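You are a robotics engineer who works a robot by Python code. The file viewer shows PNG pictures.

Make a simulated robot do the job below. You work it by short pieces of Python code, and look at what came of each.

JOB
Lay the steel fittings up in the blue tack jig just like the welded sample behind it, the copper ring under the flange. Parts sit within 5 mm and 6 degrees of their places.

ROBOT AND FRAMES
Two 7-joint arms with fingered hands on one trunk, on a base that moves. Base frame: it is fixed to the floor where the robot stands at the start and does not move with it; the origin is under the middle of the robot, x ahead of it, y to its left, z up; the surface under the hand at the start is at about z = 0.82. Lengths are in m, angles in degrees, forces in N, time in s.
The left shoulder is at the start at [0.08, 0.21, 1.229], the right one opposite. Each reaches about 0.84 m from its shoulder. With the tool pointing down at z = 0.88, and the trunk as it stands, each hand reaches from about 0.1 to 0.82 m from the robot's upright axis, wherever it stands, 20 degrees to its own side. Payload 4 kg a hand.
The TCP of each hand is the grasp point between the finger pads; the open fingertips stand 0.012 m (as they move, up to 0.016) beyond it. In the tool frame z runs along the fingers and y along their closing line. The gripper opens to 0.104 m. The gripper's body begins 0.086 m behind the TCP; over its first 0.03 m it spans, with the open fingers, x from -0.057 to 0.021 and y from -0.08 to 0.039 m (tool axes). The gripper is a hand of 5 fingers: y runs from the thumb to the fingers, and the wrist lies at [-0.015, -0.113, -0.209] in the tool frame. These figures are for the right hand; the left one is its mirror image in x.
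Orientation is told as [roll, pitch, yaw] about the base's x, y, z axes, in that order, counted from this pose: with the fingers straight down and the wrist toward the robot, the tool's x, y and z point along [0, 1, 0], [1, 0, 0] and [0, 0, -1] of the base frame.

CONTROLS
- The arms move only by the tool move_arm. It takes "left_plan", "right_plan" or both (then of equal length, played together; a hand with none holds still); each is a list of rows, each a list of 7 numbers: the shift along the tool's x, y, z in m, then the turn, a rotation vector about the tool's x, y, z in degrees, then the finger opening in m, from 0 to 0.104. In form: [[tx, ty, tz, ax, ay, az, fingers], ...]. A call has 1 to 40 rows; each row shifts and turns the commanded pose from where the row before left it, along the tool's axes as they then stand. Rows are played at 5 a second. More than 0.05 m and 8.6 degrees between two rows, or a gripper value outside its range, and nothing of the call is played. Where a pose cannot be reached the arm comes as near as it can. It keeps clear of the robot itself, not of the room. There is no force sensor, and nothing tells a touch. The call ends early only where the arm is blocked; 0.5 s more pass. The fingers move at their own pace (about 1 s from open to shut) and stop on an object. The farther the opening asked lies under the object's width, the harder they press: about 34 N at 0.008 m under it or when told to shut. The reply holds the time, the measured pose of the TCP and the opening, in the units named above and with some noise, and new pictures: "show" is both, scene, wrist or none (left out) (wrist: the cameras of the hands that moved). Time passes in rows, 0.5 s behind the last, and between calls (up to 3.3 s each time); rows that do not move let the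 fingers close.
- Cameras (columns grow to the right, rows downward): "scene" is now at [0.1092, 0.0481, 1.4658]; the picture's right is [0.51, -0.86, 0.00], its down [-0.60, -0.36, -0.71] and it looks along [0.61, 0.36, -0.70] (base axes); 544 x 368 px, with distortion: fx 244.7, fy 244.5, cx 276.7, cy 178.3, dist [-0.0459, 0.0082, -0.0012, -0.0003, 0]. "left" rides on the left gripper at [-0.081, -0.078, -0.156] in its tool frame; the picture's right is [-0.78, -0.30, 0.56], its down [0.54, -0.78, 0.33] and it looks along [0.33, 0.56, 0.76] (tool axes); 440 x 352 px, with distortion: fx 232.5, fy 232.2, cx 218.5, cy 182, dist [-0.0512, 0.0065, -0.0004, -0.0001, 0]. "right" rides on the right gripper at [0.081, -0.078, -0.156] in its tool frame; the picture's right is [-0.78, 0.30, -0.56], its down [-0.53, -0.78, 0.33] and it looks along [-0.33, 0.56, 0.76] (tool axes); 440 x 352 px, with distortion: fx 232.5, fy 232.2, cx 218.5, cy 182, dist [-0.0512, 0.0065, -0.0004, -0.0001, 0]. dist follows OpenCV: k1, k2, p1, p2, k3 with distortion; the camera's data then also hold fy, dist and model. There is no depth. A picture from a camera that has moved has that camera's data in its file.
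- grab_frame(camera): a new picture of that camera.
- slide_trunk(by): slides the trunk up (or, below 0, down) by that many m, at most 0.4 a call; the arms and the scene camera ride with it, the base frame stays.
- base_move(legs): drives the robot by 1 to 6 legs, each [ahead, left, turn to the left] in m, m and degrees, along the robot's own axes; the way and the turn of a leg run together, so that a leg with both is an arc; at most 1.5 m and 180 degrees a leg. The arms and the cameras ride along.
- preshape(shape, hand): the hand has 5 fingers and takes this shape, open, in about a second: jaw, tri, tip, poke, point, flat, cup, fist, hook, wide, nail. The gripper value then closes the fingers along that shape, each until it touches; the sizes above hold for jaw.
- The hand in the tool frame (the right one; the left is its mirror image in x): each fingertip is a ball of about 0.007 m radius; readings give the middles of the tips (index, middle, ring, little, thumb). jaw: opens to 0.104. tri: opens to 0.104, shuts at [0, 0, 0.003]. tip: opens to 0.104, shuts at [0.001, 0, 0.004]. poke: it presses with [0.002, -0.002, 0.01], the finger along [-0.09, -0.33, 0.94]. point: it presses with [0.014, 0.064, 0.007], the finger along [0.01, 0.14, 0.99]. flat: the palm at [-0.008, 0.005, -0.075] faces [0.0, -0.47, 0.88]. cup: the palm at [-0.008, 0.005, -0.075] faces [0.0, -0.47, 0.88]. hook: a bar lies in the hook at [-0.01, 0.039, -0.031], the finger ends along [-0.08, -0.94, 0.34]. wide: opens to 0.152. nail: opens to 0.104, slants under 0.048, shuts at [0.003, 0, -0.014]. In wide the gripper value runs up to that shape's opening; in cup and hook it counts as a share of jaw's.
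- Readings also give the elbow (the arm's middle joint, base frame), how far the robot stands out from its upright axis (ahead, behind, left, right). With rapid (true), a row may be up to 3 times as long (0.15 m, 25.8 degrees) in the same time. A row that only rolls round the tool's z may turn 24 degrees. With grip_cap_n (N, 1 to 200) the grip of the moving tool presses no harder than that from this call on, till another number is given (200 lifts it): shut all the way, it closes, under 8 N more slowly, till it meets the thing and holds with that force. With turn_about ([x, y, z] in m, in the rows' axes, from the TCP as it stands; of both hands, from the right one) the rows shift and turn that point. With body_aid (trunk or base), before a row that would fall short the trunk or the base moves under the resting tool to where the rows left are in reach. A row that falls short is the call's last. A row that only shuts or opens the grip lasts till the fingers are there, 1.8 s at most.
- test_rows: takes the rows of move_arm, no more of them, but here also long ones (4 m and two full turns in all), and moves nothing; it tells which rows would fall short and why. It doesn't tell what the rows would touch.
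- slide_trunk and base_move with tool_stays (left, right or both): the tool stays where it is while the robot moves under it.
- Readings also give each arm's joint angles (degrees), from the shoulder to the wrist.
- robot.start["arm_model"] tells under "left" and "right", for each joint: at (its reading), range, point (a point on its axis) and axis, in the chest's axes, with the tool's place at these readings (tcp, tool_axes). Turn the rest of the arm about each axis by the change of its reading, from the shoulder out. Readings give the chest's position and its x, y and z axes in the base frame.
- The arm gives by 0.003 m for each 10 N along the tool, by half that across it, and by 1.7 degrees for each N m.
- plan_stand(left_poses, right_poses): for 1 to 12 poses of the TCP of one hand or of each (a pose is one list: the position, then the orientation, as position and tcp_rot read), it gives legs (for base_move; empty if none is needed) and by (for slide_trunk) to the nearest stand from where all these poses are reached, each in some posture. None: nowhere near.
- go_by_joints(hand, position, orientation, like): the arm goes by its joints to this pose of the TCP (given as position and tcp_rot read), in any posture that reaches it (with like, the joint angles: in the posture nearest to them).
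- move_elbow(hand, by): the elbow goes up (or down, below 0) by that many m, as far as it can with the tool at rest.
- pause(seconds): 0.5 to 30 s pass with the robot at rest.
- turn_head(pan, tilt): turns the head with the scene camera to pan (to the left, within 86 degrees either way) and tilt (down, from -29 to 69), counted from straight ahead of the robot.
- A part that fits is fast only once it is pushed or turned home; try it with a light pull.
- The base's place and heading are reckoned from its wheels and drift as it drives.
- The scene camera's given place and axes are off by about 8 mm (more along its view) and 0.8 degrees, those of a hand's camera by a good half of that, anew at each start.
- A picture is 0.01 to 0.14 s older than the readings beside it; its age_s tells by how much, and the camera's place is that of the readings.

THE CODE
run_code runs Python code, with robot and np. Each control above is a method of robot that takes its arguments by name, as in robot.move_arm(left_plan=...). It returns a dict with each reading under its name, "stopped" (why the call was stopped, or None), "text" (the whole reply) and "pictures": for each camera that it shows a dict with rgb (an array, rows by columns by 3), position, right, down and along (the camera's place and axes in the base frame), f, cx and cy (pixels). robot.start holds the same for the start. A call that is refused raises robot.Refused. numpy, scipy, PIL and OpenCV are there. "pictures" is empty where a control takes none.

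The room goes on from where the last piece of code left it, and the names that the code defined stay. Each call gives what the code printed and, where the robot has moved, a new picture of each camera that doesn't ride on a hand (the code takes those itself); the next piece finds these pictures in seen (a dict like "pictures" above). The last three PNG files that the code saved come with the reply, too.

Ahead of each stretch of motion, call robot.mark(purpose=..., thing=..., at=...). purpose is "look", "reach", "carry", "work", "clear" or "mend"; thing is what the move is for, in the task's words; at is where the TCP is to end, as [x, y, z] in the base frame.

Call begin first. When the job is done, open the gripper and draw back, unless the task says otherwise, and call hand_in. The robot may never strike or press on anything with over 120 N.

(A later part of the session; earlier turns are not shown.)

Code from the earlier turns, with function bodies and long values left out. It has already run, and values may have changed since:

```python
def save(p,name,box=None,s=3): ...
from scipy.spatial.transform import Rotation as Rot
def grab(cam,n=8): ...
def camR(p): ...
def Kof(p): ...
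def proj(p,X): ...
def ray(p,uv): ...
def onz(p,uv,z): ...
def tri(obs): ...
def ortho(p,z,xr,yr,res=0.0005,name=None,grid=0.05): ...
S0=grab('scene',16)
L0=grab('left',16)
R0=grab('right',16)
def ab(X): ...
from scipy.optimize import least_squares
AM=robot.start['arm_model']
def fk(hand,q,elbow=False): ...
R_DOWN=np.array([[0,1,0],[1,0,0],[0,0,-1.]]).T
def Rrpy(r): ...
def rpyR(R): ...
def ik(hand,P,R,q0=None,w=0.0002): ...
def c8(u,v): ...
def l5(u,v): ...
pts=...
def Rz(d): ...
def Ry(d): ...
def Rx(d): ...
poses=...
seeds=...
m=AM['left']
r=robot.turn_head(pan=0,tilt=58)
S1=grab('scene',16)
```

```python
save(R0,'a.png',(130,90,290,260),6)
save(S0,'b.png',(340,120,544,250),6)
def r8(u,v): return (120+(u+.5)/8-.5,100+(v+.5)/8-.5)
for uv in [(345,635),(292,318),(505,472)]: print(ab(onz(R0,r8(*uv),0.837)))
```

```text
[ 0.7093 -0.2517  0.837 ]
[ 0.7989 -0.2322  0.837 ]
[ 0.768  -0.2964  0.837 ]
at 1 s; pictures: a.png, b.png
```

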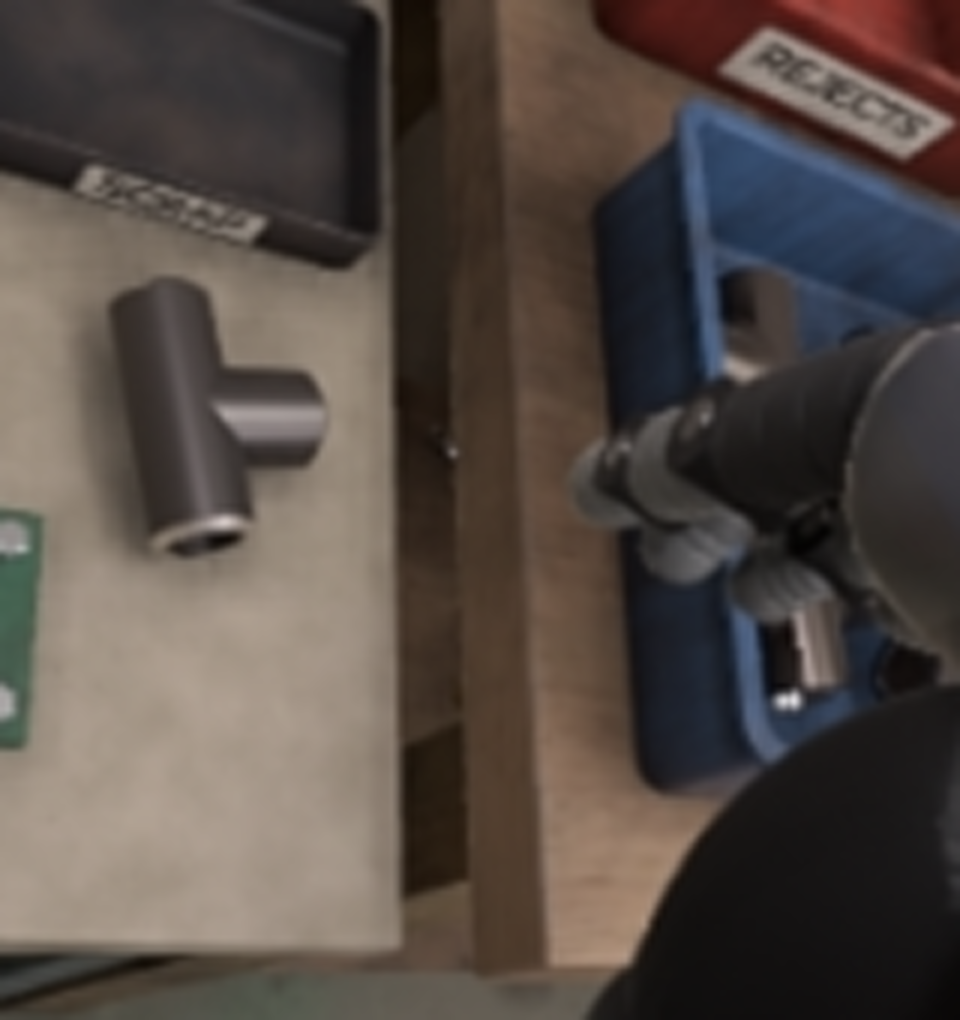

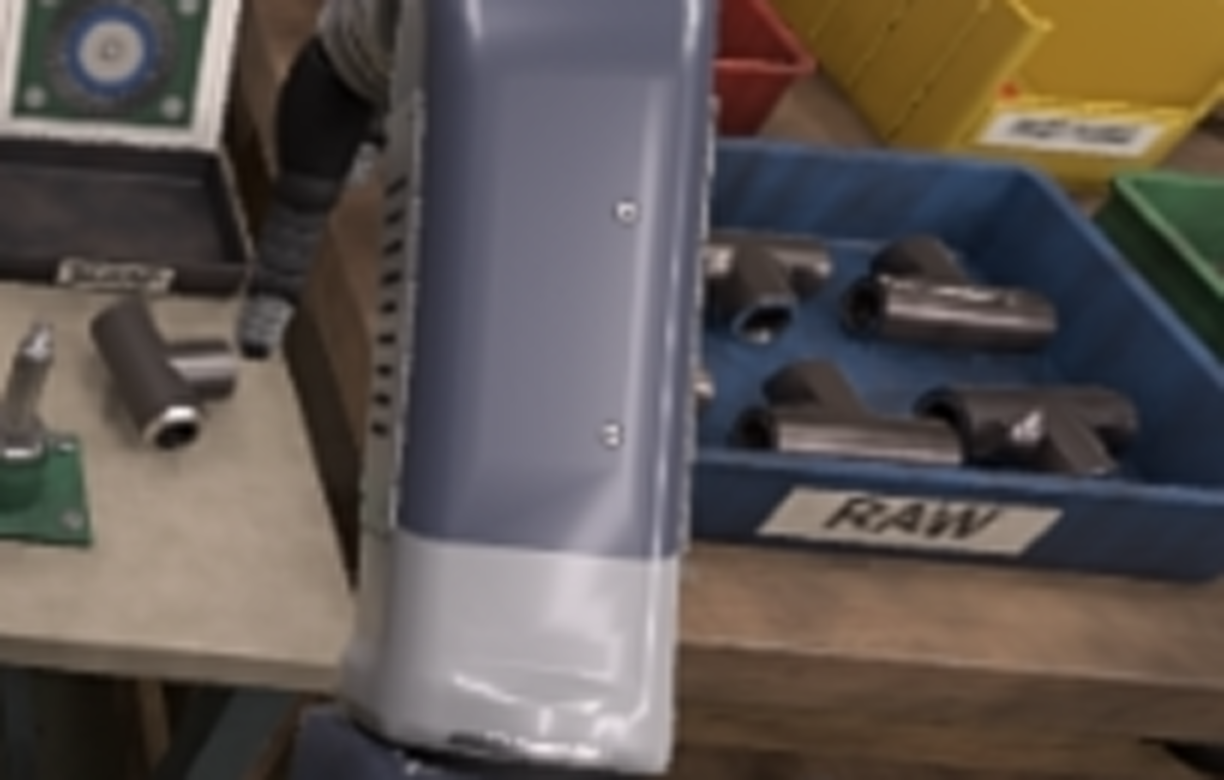

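```python
def r6(u,v): return (130+(u+.5)/6-.5,90+(v+.5)/6-.5)
print(ab(onz(R0,r6(655,790),0.82)),ab(onz(R0,r6(597,212),0.82)))
for z in (0.87,0.89,0.91): print(ab(onz(R0,r6(762,762),z)),ab(onz(R0,r6(685,105),z)))
print(ab(onz(R0,r6(548,965),0.82)))
def chk(st,name,h,P,R):
    best=min((ik(h,np.array(P)-st,R,q0) for q0 in seeds[h]),key=lambda t:round(t[1],3))
    return ' %s %.3f %s'%(h,best[1],np.round(best[0]).astype(int))
for st in [(0.35,0.22,1.228),(0.35,0.28,1.228)]:
    print(st)
    for k,(P,ys) in poses.items():
        print('  ',k,''.join(chk(st,k,h,P,Rrpy([0,0,y])) for h,y in ys.items()))
    print('teeB tilt',chk(st,k,'right',(0.765,-0.28,0.838),Rz(12)@Rx(40)@R_DOWN))
    print('teeB place',chk(st,k,'right',(0.78,0.25,0.885),Ry(-50)@Rz(90)@R_DOWN))
```

```text
[ 0.6417 -0.4595  0.82  ] [ 0.9261 -0.4514  0.82  ]
[ 0.6438 -0.4737  0.87  ] [ 0.9637 -0.47    0.87  ]
[ 0.6375 -0.4545  0.89  ] [ 0.9412 -0.4509  0.89  ]
[ 0.6313 -0.4352  0.91  ] [ 0.9187 -0.4318  0.91  ]
[ 0.5703 -0.4014  0.82  ]
(0.35, 0.22, 1.228)
   pipeL  right 0.044 [-42  71  47   4 -10 -46 -68] left 0.000 [  15   56   29   34    8 -105 -117]
   cap  right 0.025 [-30  71  40   4  -1 -56 -78] left 0.000 [-28  56  43  38 -72 -89  94]
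   capJ  right 0.000 [-63  64  -8  20 -28 -71  74] left 0.000 [-79 -23  90 110  26 -71  -3]
   teeA  right 0.000 [-18  58  12  26  26 -78 -84] left 0.000 [-15  55  30  35  12 -88 -93]
   teeAJ  right 0.000 [-47  41   7  59  23 -76 -50] left 0.000 [  39   24  -24   88   50 -113  -88]
   elbow  right 0.000 [-29  40  10  58 -40 -82  66] left 0.000 [-42  50  43  49  -9 -60 -40]
   elbowJ  right 0.000 [ -46   16    5   96  -40 -105   73] left 0.000 [-78  22  57  98  -2 -77 -27]
   longJ  right 0.000 [ -23    4   18  109   37 -106  -72] left 0.000 [-75  18  53 100  20 -96 -63]
   redJ  right 0.000 [-51  28  -4  80  23 -77 -34] left 0.000 [-81 -41  81 109  78 -91 -77]
   flange  right 0.000 [-54   3 -11 109 -33 -94  58] left 0.000 [-88 -16  29 123 -24 -89  57]
   flangeJ  right 0.000 [ -45   27    2  105  -26 -102   31] left 0.000 [-83  37  61 114 -41 -89   1]
   teeB  right 0.000 [  55   55  -33   37   53 -113 -131]
teeB tilt  right 0.000 [  53   54   33   27   19 -104  -65]
teeB place  right 0.000 [-42  -5   9 110  14 -48 -78]
(0.35, 0.28, 1.228)
   pipeL  right 0.019 [-37  71  37   4   0 -53 -71] left 0.000 [   7   51   27   44   14 -106 -110]
   cap  right 0.008 [-24  71  35   4   4 -63 -82] left 0.000 [-28  59  29  29 -60 -94 105]
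   capJ  right 0.000 [-57  49 -12  48 -25 -80  67] left 0.000 [-80 -17  82 114  15 -73   5]
   teeA  right 0.000 [-13  55  15  33  24 -85 -88] left 0.000 [-21  58  32  30  10 -82 -89]
   teeAJ  right 0.000 [-41  34   6  71  26 -83 -53] left 0.000 [  13   19   -2   91   41 -113  -86]
   elbow  right 0.000 [-24  36  13  64 -39 -79  58] left 0.000 [-43  56  40  37 -14 -53 -31]
   elbowJ  right 0.000 [ -39   10    7  103  -38 -101   66] left 0.000 [-79  28  52  90  -9 -72 -22]
   longJ  right 0.000 [  -6    4   14  109   39 -113  -81] left 0.000 [-76  24  47  93  14 -91 -59]
   redJ  right 0.000 [-45  19  -3  91  25 -82 -38] left 0.000 [-86 -39  76 113  72 -85 -67]
   flange  right 0.000 [-48  -8  -9 119 -31 -89  51] left 0.000 [-105   -4   42  114  -30  -93   57]
   flangeJ  right 0.000 [ -51   23   19  113  -26 -100   19] left 0.000 [-80  36  48 105 -43 -91  14]
   teeB  right 0.000 [  48   70   23    5   -4 -106 -149]
teeB tilt  right 0.015 [ 62  66  42   4   4 -94 -69]
teeB place  right 0.000 [-33 -11  12 115  28 -51 -93]
at 1 s; pictures: none, as the robot has not moved
```

```python
tgt=Rz(24)@np.array([0.35,0.24,0]); v=Rz(-12)@tgt/(np.sin(np.radians(12))/np.radians(12))
robot.mark(purpose='reach',thing='steel fittings',at=list(tgt+Rz(24)@np.array([0.59,0.043,1.11])))
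r=robot.base_move(legs=[[float(v[0]),float(v[1]),24.0]]); print(tgt,r['text'])
S2=grab('scene',16); R2=grab('right',16); L2=grab('left',8)
save(S2,'a.png',s=2.5); save(R2,'b.png',s=3)
```

```text
[0.2221 0.3616 0.    ] t: 4.6
left_position: [0.1839, 0.9605, 1.0508]
left_tcp_rot: [-0.2, 0.0, 23.7]
left_opening: 0.1034
left_shape: jaw
left_fingertips: [[-0.0066, 0.0585, 0.0034], [0.011, 0.059, 0.0036], [0.028, 0.0604, 0.0002], [0.0427, 0.0571, -0.0193], [-0.0006, -0.0598, 0.0016]]
left_joint angles: [-52.8, -62.7, 126.1, 97.4, 88.5, -97.7, -37.6]
left_elbow: [-0.0196, 0.7032, 1.0818]
right_position: [0.7507, 0.6434, 1.1097]
right_tcp_rot: [-0.1, 0.1, 23.5]
right_opening: 0.1033
right_shape: jaw
right_fingertips: [[0.0065, 0.0574, 0.0026], [-0.0117, 0.0592, 0.0035], [-0.0287, 0.0594, 0.0], [-0.0435, 0.0569, -0.0187], [0.0003, -0.0589, 0.0015]]
right_joint angles: [-34.7, 66.6, 6.4, 69.6, -24.1, -101.2, 18.2]
right_elbow: [0.5231, 0.4337, 1.091]
trunk travel left (down, up): [-0.604, 0.236]
robot x, y, heading: [0.2247, 0.3682, 23.4]
stands out: [0.667, 0.27, 0.626, 0.298]
chest position: [0.2273, 0.3709, 1.2282]
chest axes: [[0.9174, 0.398, -0.0016], [-0.398, 0.9174, -0.0019], [0.0008, 0.0024, 1.0]]
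head pan, tilt: [0.1, 58.1]
at 5 s; pictures: scene, a.png, b.png
```

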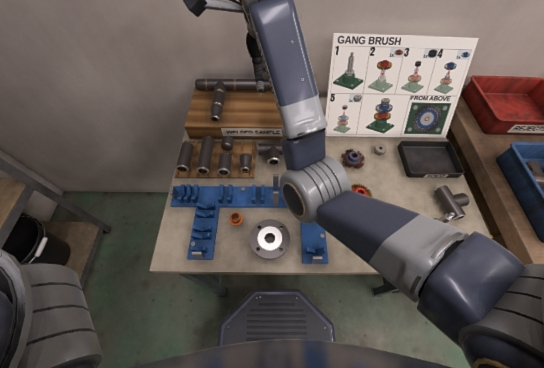

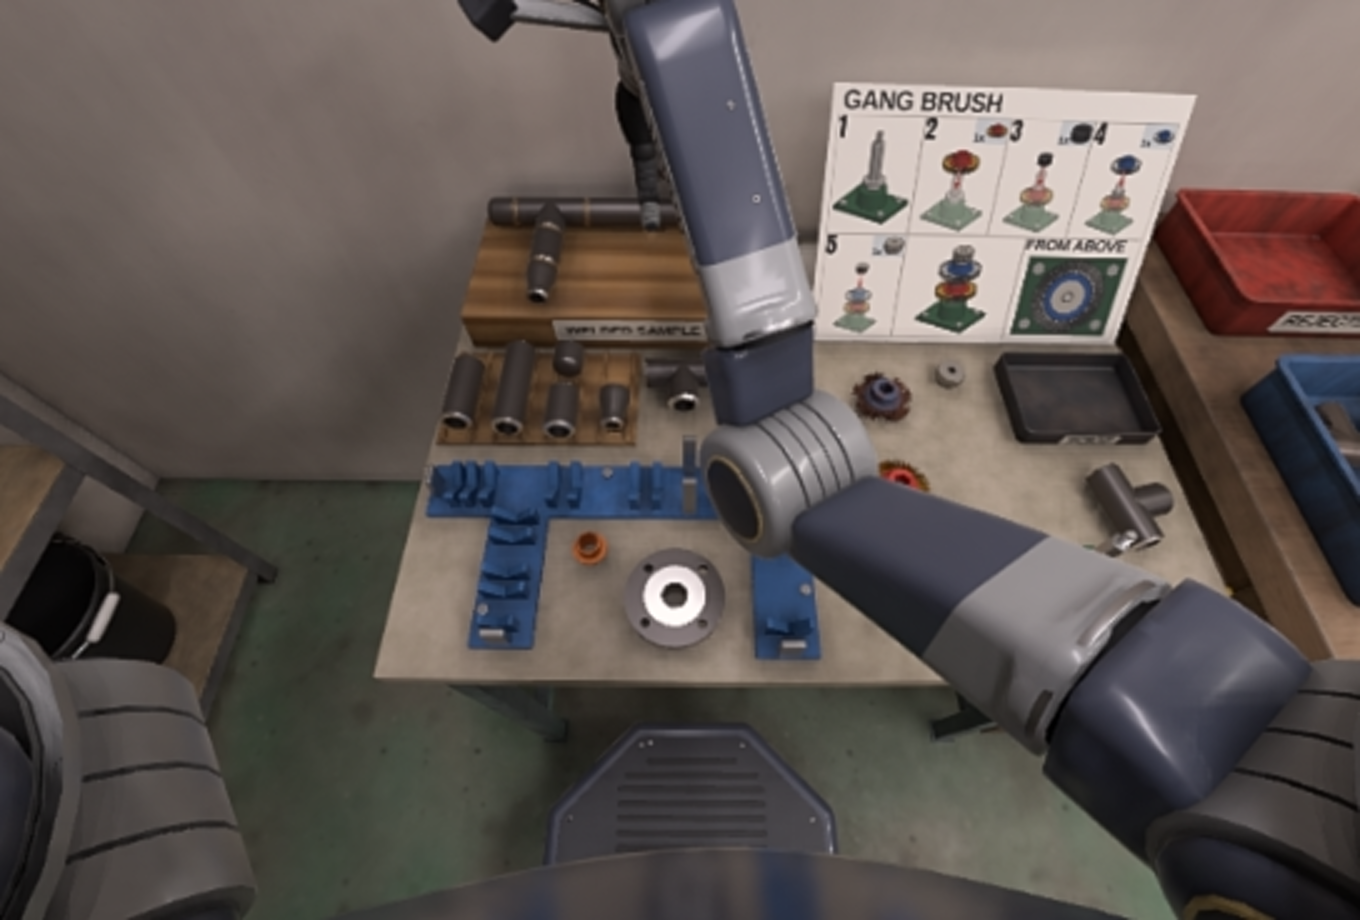

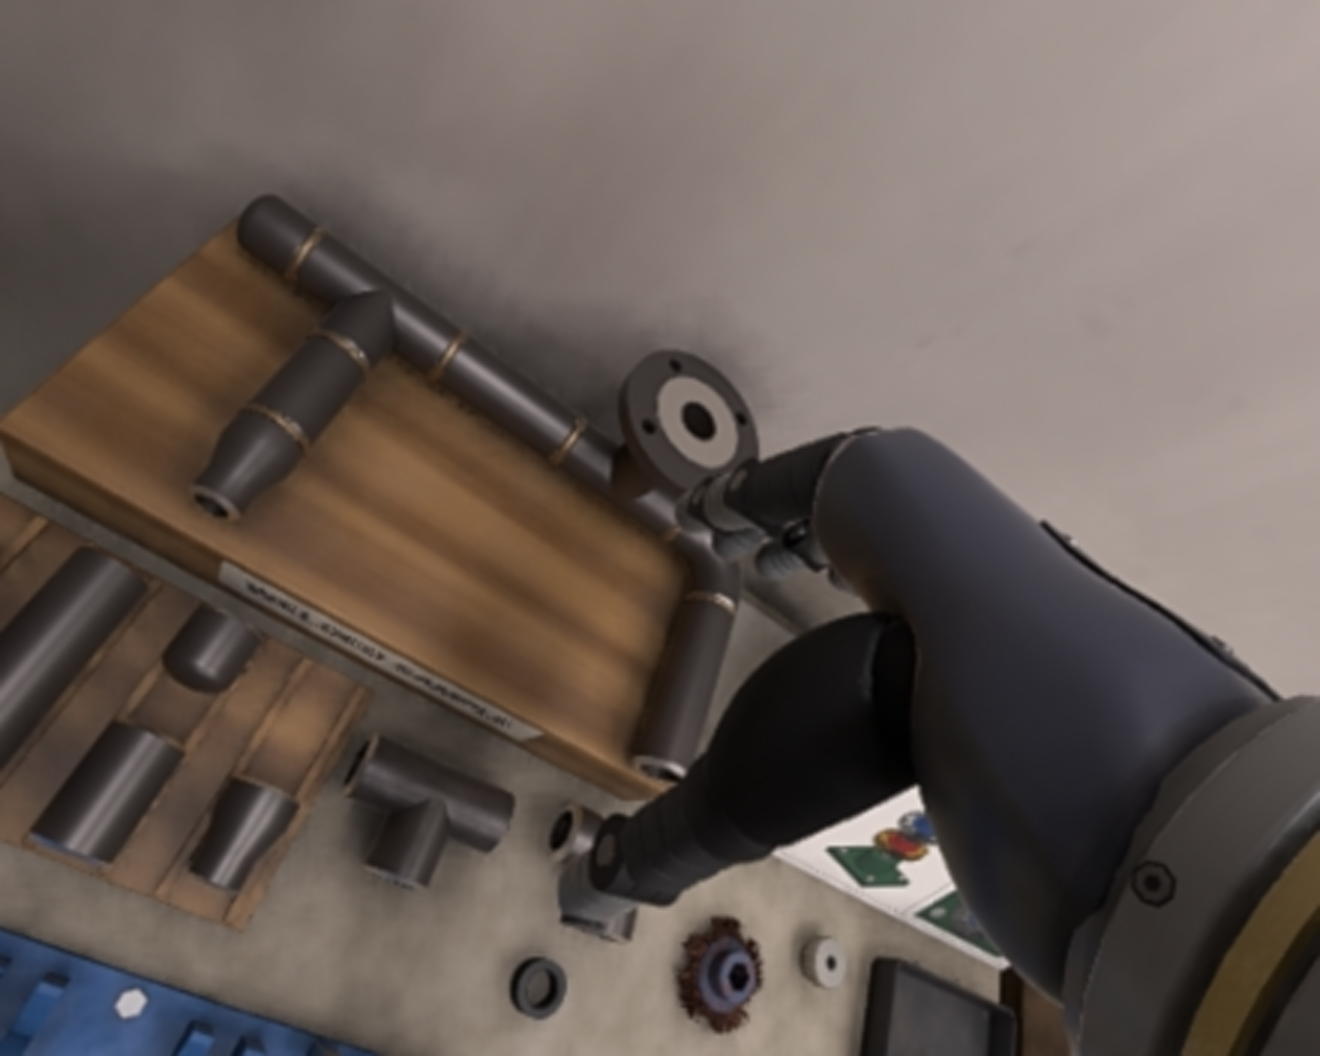

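```python
W0=np.array([0.2247,0.3682,0.]); WR=Rz(23.4)
def toW(X): return (np.asarray(X,float)-W0)@WR
def toB(X): return np.asarray(X,float)@WR.T+W0
def camW(p):
    q=dict(p); q['position']=toW(p['position'])
    for k in('right','down','along'): q[k]=np.asarray(p[k])@WR
    return q
last=r
def pose(h,rr=None):
    rr=rr or last
    return toW(rr[h+'_position']), WR.T@Rrpy(rr[h+'_tcp_rot'])
def rep(rr=None,hs=('left','right')):
    rr=rr or last
    print('t',rr['t'],'stopped',rr['stopped'],'chest',toW(rr['chest position']),rr['robot x, y, heading'])
    for h in hs:
        P,R=pose(h,rr); print(h,P,np.round(rpyR(R),1),'open',rr[h+'_opening'],rr[h+'_shape'],'q',rr[h+'_joint angles'],'elbow',toW(rr[h+'_elbow']))
def mark(purpose,thing,P): robot.mark(purpose=purpose,thing=thing,at=[round(float(x),4) for x in toB(P)])
V={}
for n,p in dict(S0=S0,S1=S1,L0=L0,R0=R0).items(): V[n]=camW(p); V[n]['stand']=0
for n,p in dict(S2=S2,R2=R2,L2=L2).items(): V[n]=camW(p); V[n]['stand']=1
def snap(name,cam,n=10):
    V[name]=camW(grab(cam,n)); V[name]['stand']=1; return V[name]
mark('reach','steel fittings (tees)',(0.41,-0.52,0.84))
last=robot.preshape(shape='tri',hand='right'); last=robot.preshape(shape='tri',hand='left'); print(last['text'])
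snap('R3','right'); save(V['R3'],'a.png',s=2)
ortho(V['S2'],0.835,(0.2,0.9),(-0.15,0.4),0.0006,'b.png')
ortho(V['R2'],0.838,(0.4,0.95),(-0.25,0.35),0.0005,'c.png')
```

```text
t: 6.4
left_position: [0.1838, 0.9605, 1.0508]
left_tcp_rot: [-0.2, 0.0, 23.7]
left_opening: 0.102
left_shape: tri
left_fingertips: [[-0.009, 0.0575, 0.0024], [0.009, 0.059, 0.0036], [0.0239, -0.0071, -0.0497], [0.0374, -0.0091, -0.055], [-0.0006, -0.0598, 0.0016]]
left_joint angles: [-52.8, -62.7, 126.1, 97.4, 88.5, -97.6, -37.6]
left_elbow: [-0.0196, 0.7032, 1.0818]
right_position: [0.7507, 0.6434, 1.1095]
right_tcp_rot: [-0.2, 0.1, 23.4]
right_opening: 0.1021
right_shape: tri
right_fingertips: [[0.0089, 0.0579, 0.0035], [-0.0089, 0.0589, 0.0044], [-0.0246, -0.0068, -0.0554], [-0.0381, -0.0081, -0.0623], [-0.0005, -0.0605, 0.002]]
right_joint angles: [-34.7, 66.6, 6.4, 69.5, -24.1, -101.2, 18.3]
right_elbow: [0.5231, 0.4337, 1.091]
trunk travel left (down, up): [-0.604, 0.236]
robot x, y, heading: [0.2247, 0.3682, 23.4]
stands out: [0.667, 0.27, 0.626, 0.298]
chest position: [0.2272, 0.3708, 1.2282]
chest axes: [[0.9174, 0.398, -0.0016], [-0.398, 0.9174, -0.0019], [0.0007, 0.0024, 1.0]]
head pan, tilt: [0.1, 58.1]
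at 6 s; pictures: scene, a.png, b.png, c.png
```

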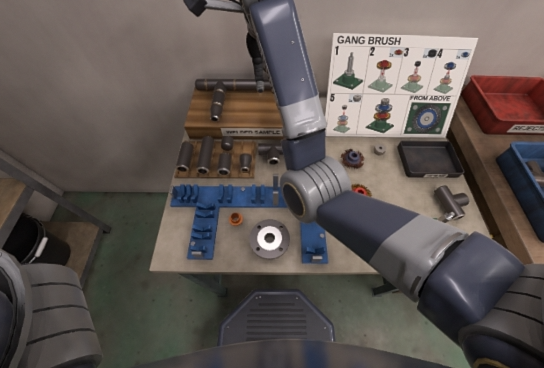

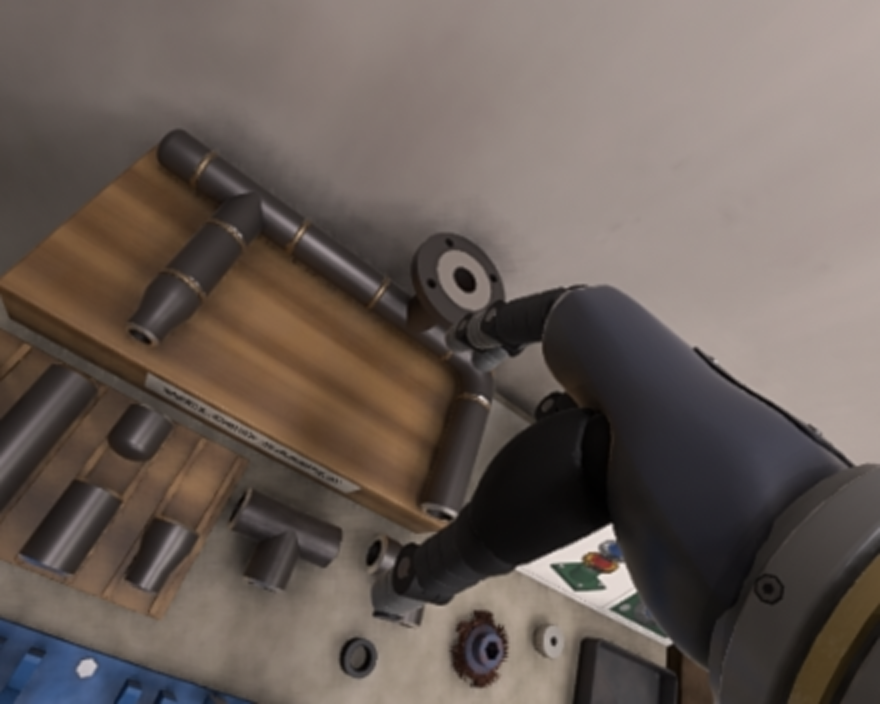

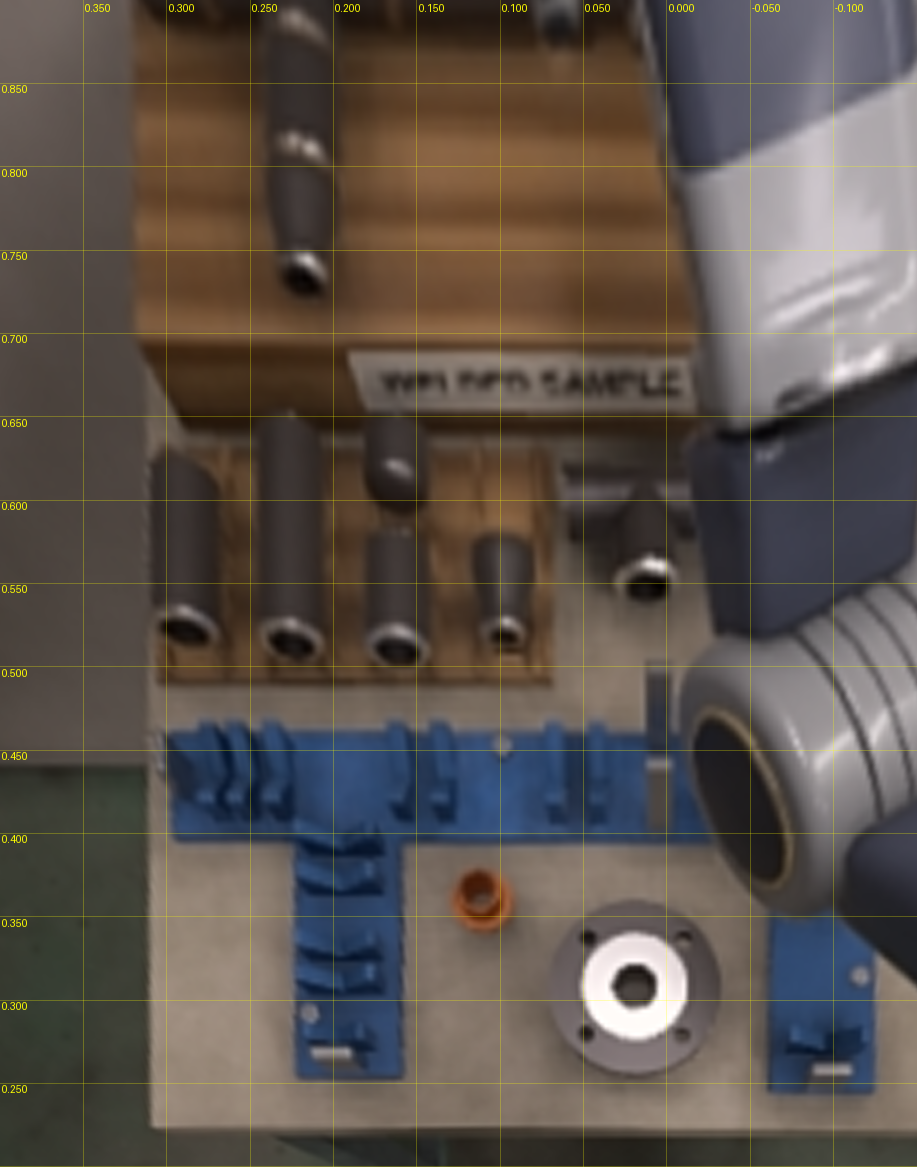

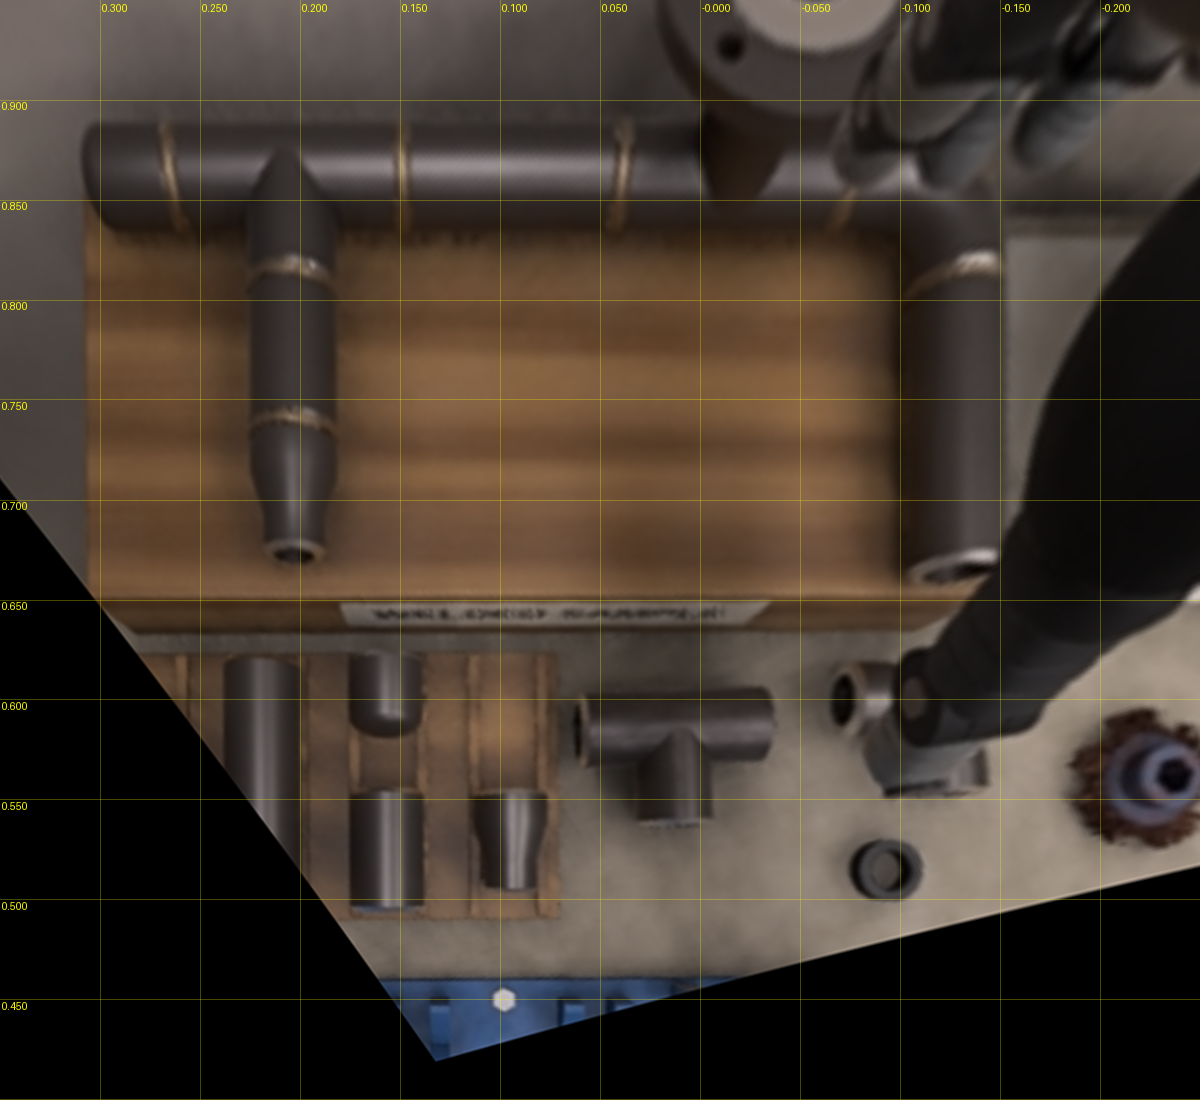

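```python
from scipy.spatial.transform import Slerp
OPEN={'left':0.104,'right':0.104}
def traj(h,wps,w=2.0,n=None,start=None):
    """wps: (P,R,opening,step per row); gives poses per row on a blended path"""
    P0,R0_=start or pose(h); Ps=[P0];Rs=[R0_];Os=[OPEN[h]];T=[0.]
    for P,R,o,st in wps:
        P=Ps[-1] if P is None else np.array(P,float); R=Rs[-1] if R is None else R; o=Os[-1] if o is None else o
        ang=np.degrees(Rot.from_matrix(Rs[-1].T@R).magnitude())
        T.append(T[-1]+max(np.linalg.norm(P-Ps[-1])/st,ang/8.2,0.05)); Ps.append(P);Rs.append(R);Os.append(o)
    Ps=np.array(Ps); sl=Slerp(T,Rot.from_matrix(np.array(Rs))); N=n or int(np.ceil(T[-1]+w))
    out=[]
    for i in range(1,N+1):
        t=np.clip(i/N*(T[-1]+w)-np.linspace(0,w,21),0,T[-1])
        out.append((np.array([np.interp(t,T,Ps[:,k]).mean() for k in range(3)]),sl(t).mean().as_matrix(),float(np.interp(t,T,Os).mean())))
    return (P0,R0_),out
def rows_of(tr):
    (P,R),out=tr; rows=[]
    for P1,R1,o in out:
        rows.append([*map(float,R.T@(P1-P)),*map(float,Rot.from_matrix(R.T@R1).as_rotvec(degrees=True)),float(np.clip(o,0,0.152))]); P,R=P1,R1
    return rows
def plans(left=None,right=None,w=2.0,sync=True):
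    d={h:x for h,x in(('left',left),('right',right)) if x}
    N=max(len(traj(h,x,w)[1]) for h,x in d.items())
    pl={}
    for h,x in d.items():
        rows=rows_of(traj(h,x,w,N if sync else None)); rows+= [[0,0,0,0,0,0,rows[-1][6]]]*(N-len(rows)); pl[h+'_plan']=rows
    return pl,N
def test(left=None,right=None,w=2.0):
    pl,N=plans(left,right,w); print('rows',N,robot.test_rows(**{k:v[:40] for k,v in pl.items()})['text'])
def go(left=None,right=None,w=2.0,sync=True,**kw):
    global last
    pl,N=plans(left,right,w,sync)
    for i in range(0,N,40):
        last=robot.move_arm(**{k:v[i:i+40] for k,v in pl.items()},**kw)
        if last['stopped']: print('STOPPED',last['stopped']); break
    for k,v in pl.items(): OPEN[k[:-5]]=v[-1][6]
    rep(hs=[k[:-5] for k in pl]); return last
def RD(yaw,pitch=0,roll=0): return Ry(pitch)@Rz(yaw)@Rx(roll)@R_DOWN
lw=[((0.30,0.36,1.00),RD(-70),0.09,0.045)]
rw=[((0.44,-0.15,1.05),RD(12,0,25),0.09,0.045)]
test(lw,rw)
```

```text
rows 11 every row is in reach
left fingertips at the last pose, as now bent (base frame): [[0.39, 0.769, 0.998], [0.403, 0.78, 0.997], [0.369, 0.84, 1.051], [0.377, 0.849, 1.056], [0.316, 0.86, 0.999]]
right fingertips at the last pose, as now bent (base frame): [[0.729, 0.445, 1.051], [0.739, 0.433, 1.043], [0.708, 0.362, 1.09], [0.716, 0.35, 1.091], [0.638, 0.37, 1.048]]
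at 6 s; pictures: scene
```

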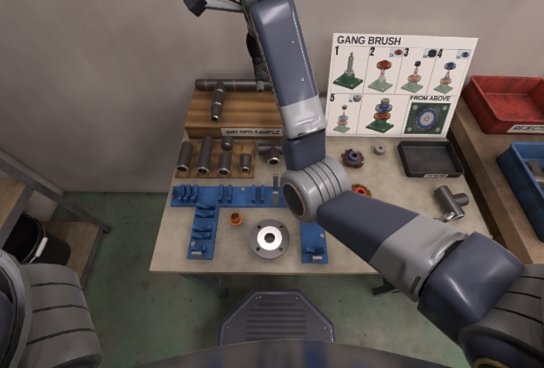

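```python
mark('reach','steel fittings (tees)',(0.41,-0.52,0.84))
go(lw,rw)
snap('L4','left'); snap('R4','right'); snap('S4','scene')
save(V['L4'],'a.png',s=3); save(V['R4'],'b.png',s=3); save(V['S4'],'c.png',(140,50,400,290),5)
```

```text
t 10.2 stopped None chest [0.0032 0.0004 1.229 ] [0.2247, 0.3682, 23.4]
left [0.299  0.3599 1.0003] [  0.1   0.1 -70.1] open 0.0899 tri q [-78.1, -57.8, 112.4, 107.1, 99.7, -105.3, -64.2] elbow [0.0118 0.4503 1.0635]
right [ 0.4388 -0.1522  1.0503] [25.1  0.3 12.1] open 0.0909 tri q [-44.3, 78.5, 81.8, 118.2, -39.2, -115.4, -60.5] elbow [0.2775 0.0065 1.166 ]
at 10 s; pictures: scene, a.png, b.png, c.png
```

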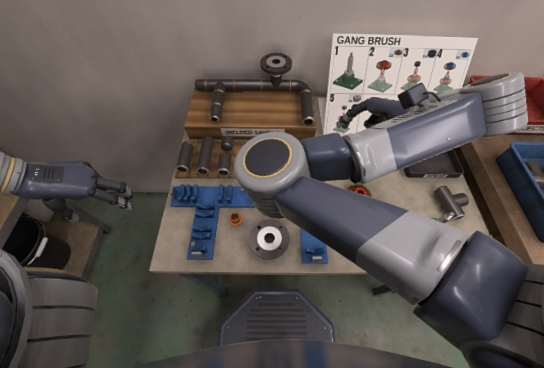

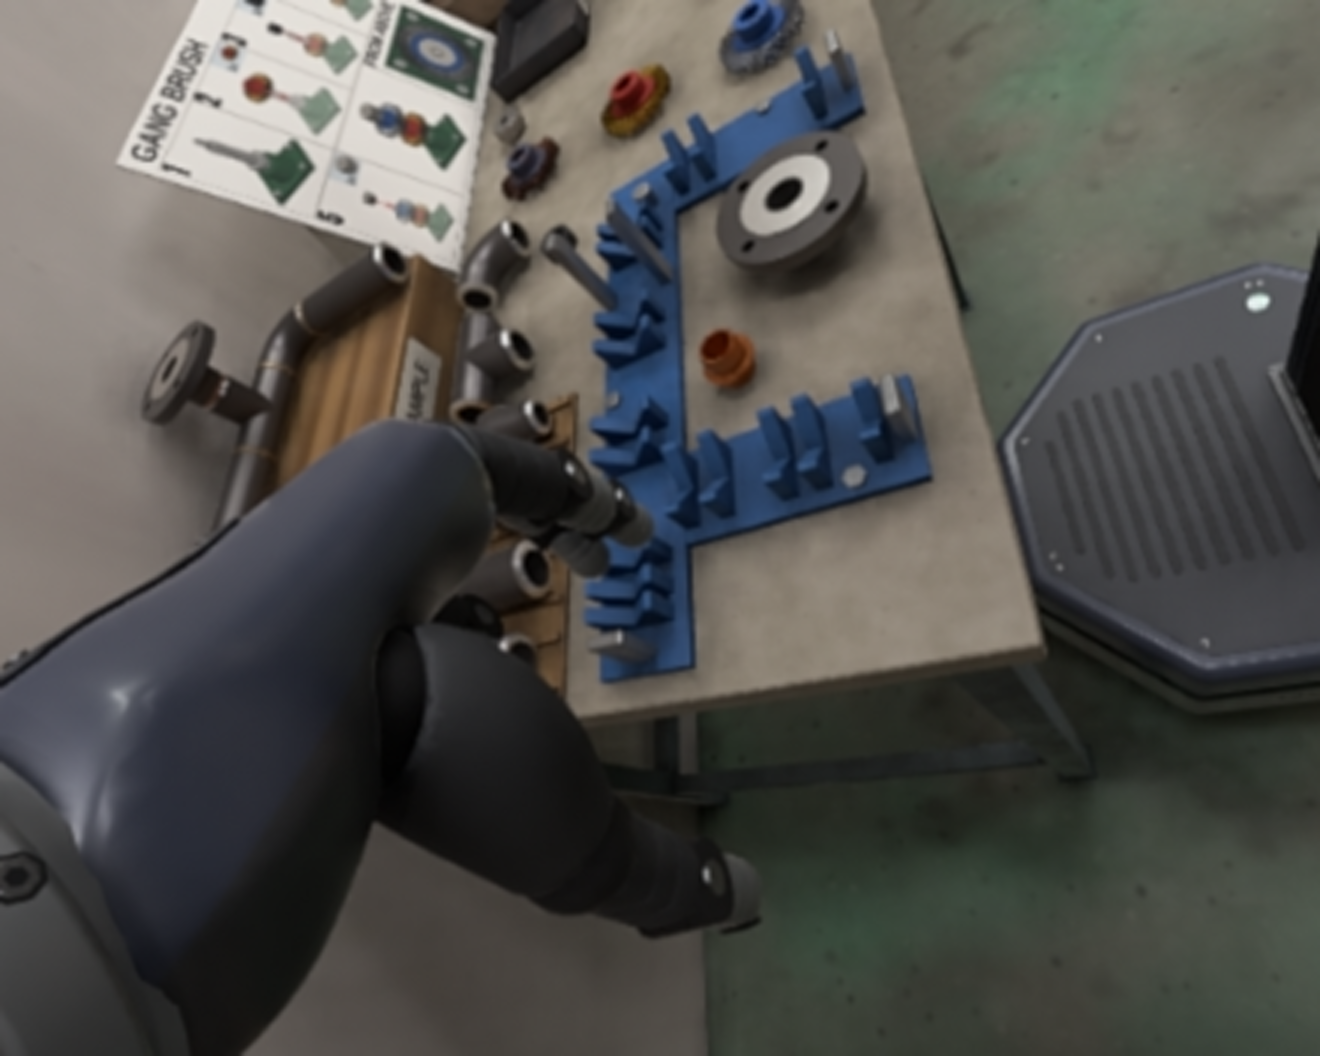

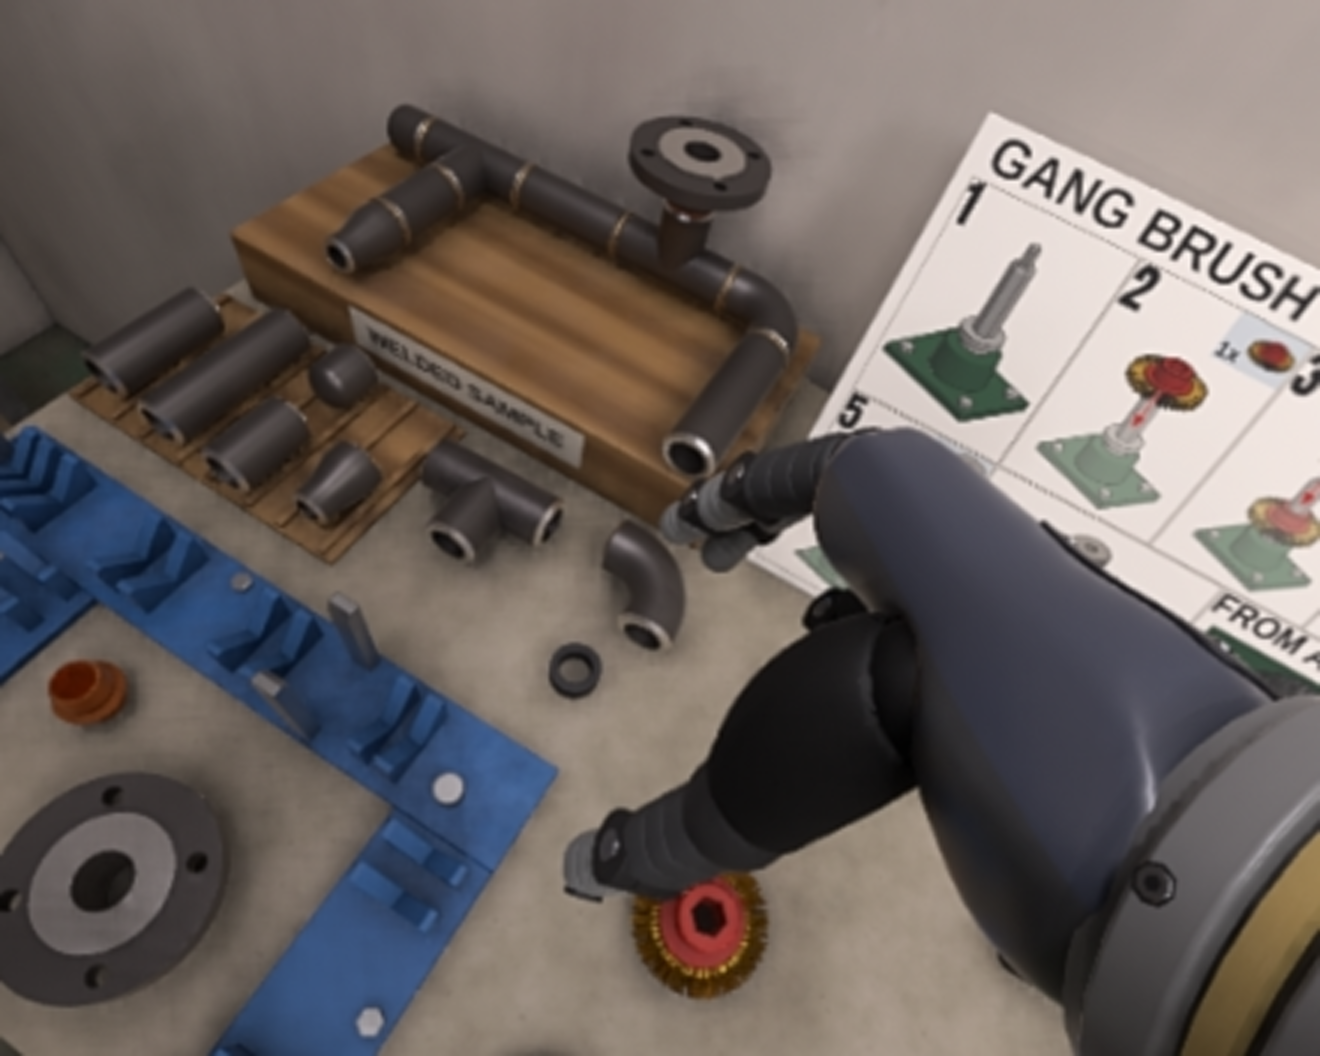

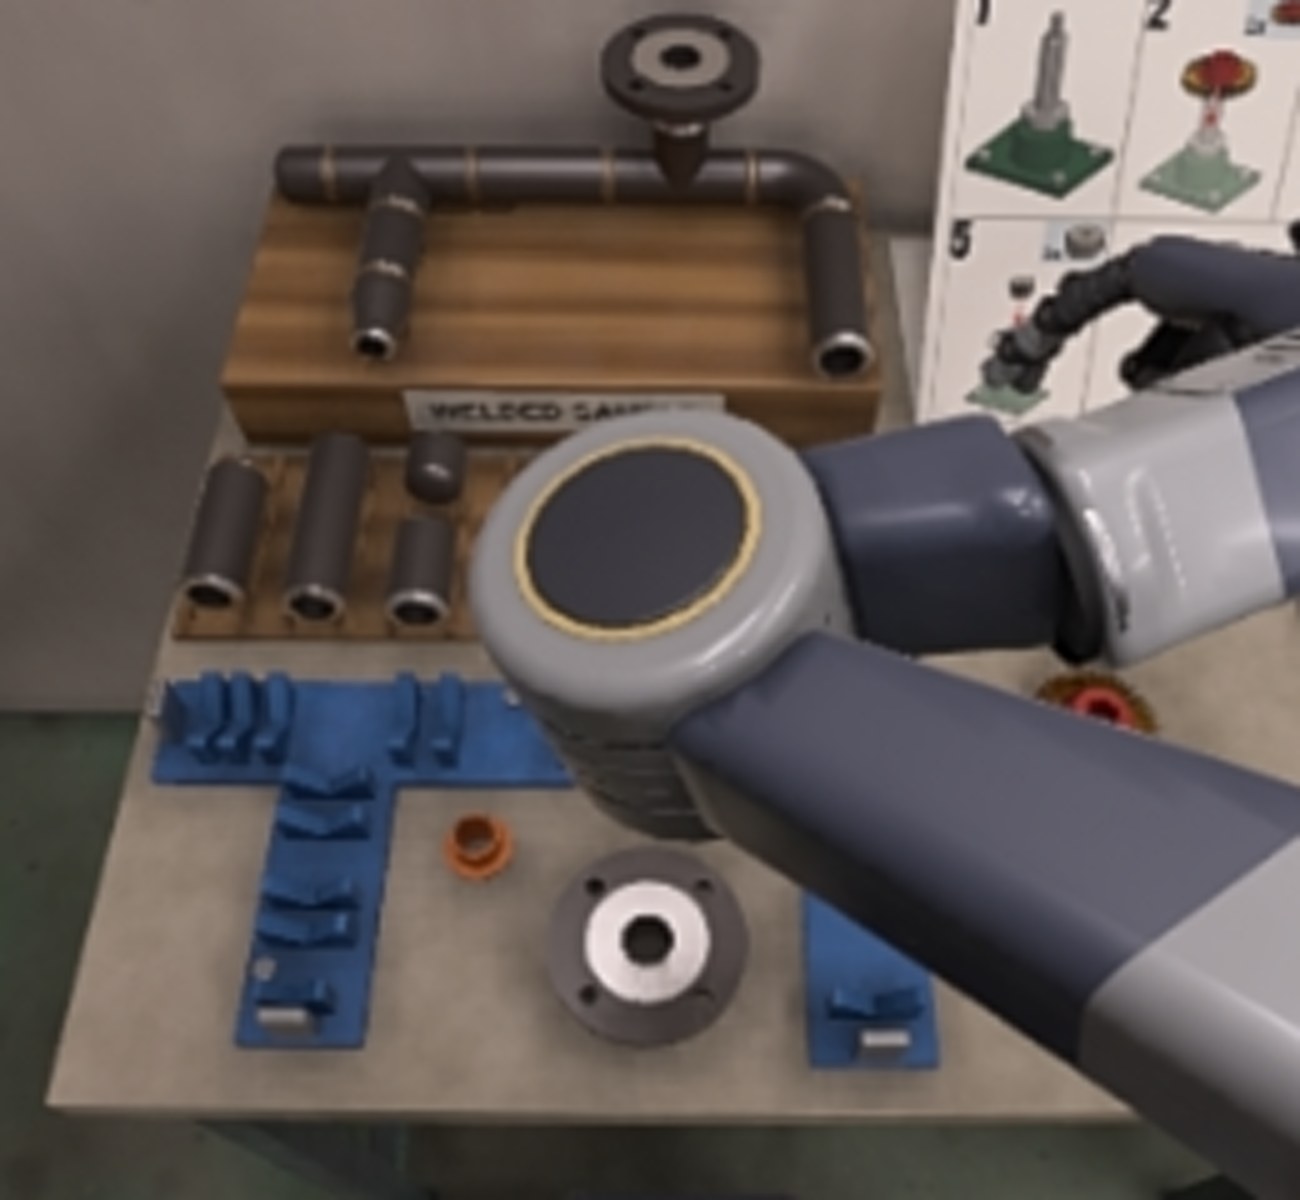

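```python
lw=[((0.42,0.19,0.975),RD(-90),0.07,0.045)]
rw=[((0.40,-0.44,0.99),RD(12,0,38),0.07,0.045)]
test(lw,rw)
go(lw,rw)
snap('L5','left'); snap('R5','right'); snap('S5','scene')
save(V['L5'],'a.png',s=3); save(V['R5'],'b.png',s=3); save(V['S5'],'c.png',(140,50,400,290),5)
```

```text
rows 9 left hand would fall short: row 7, 8, 9 (row 7: joint 1, 2 at its end (1 is at the shoulder); short by 0.025 m and 2.0 degrees; another posture of the arm reaches the last pose; with body_aid the robot looks for a place from which the rows are in reach)
left fingertips at the last pose, as now bent (base frame): [[0.548, 0.657, 0.972], [0.564, 0.665, 0.972], [0.555, 0.725, 1.031], [0.565, 0.731, 1.038], [0.514, 0.758, 0.973]]
right fingertips at the last pose, as now bent (base frame): [[0.803, 0.162, 0.992], [0.811, 0.151, 0.981], [0.791, 0.077, 1.017], [0.798, 0.065, 1.016], [0.722, 0.095, 0.987]]
t 12.3 stopped None chest [ 0.0044 -0.0007  1.2282] [0.2247, 0.3682, 23.4]
left [0.3908 0.2291 0.9812] [  0.    0.2 -85.5] open 0.0707 tri q [-106.5, -66.0, 101.6, 102.9, 100.2, -86.5, -58.0] elbow [0.1394 0.4738 1.1014]
right [ 0.4055 -0.3995  0.9991] [36.1 -0.1 12.3] open 0.0727 tri q [18.5, 98.8, 115.6, 82.2, -76.2, -108.9, -97.0] elbow [ 0.3666 -0.2872  1.2859]
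at 12 s; pictures: scene, a.png, b.png, c.png
```

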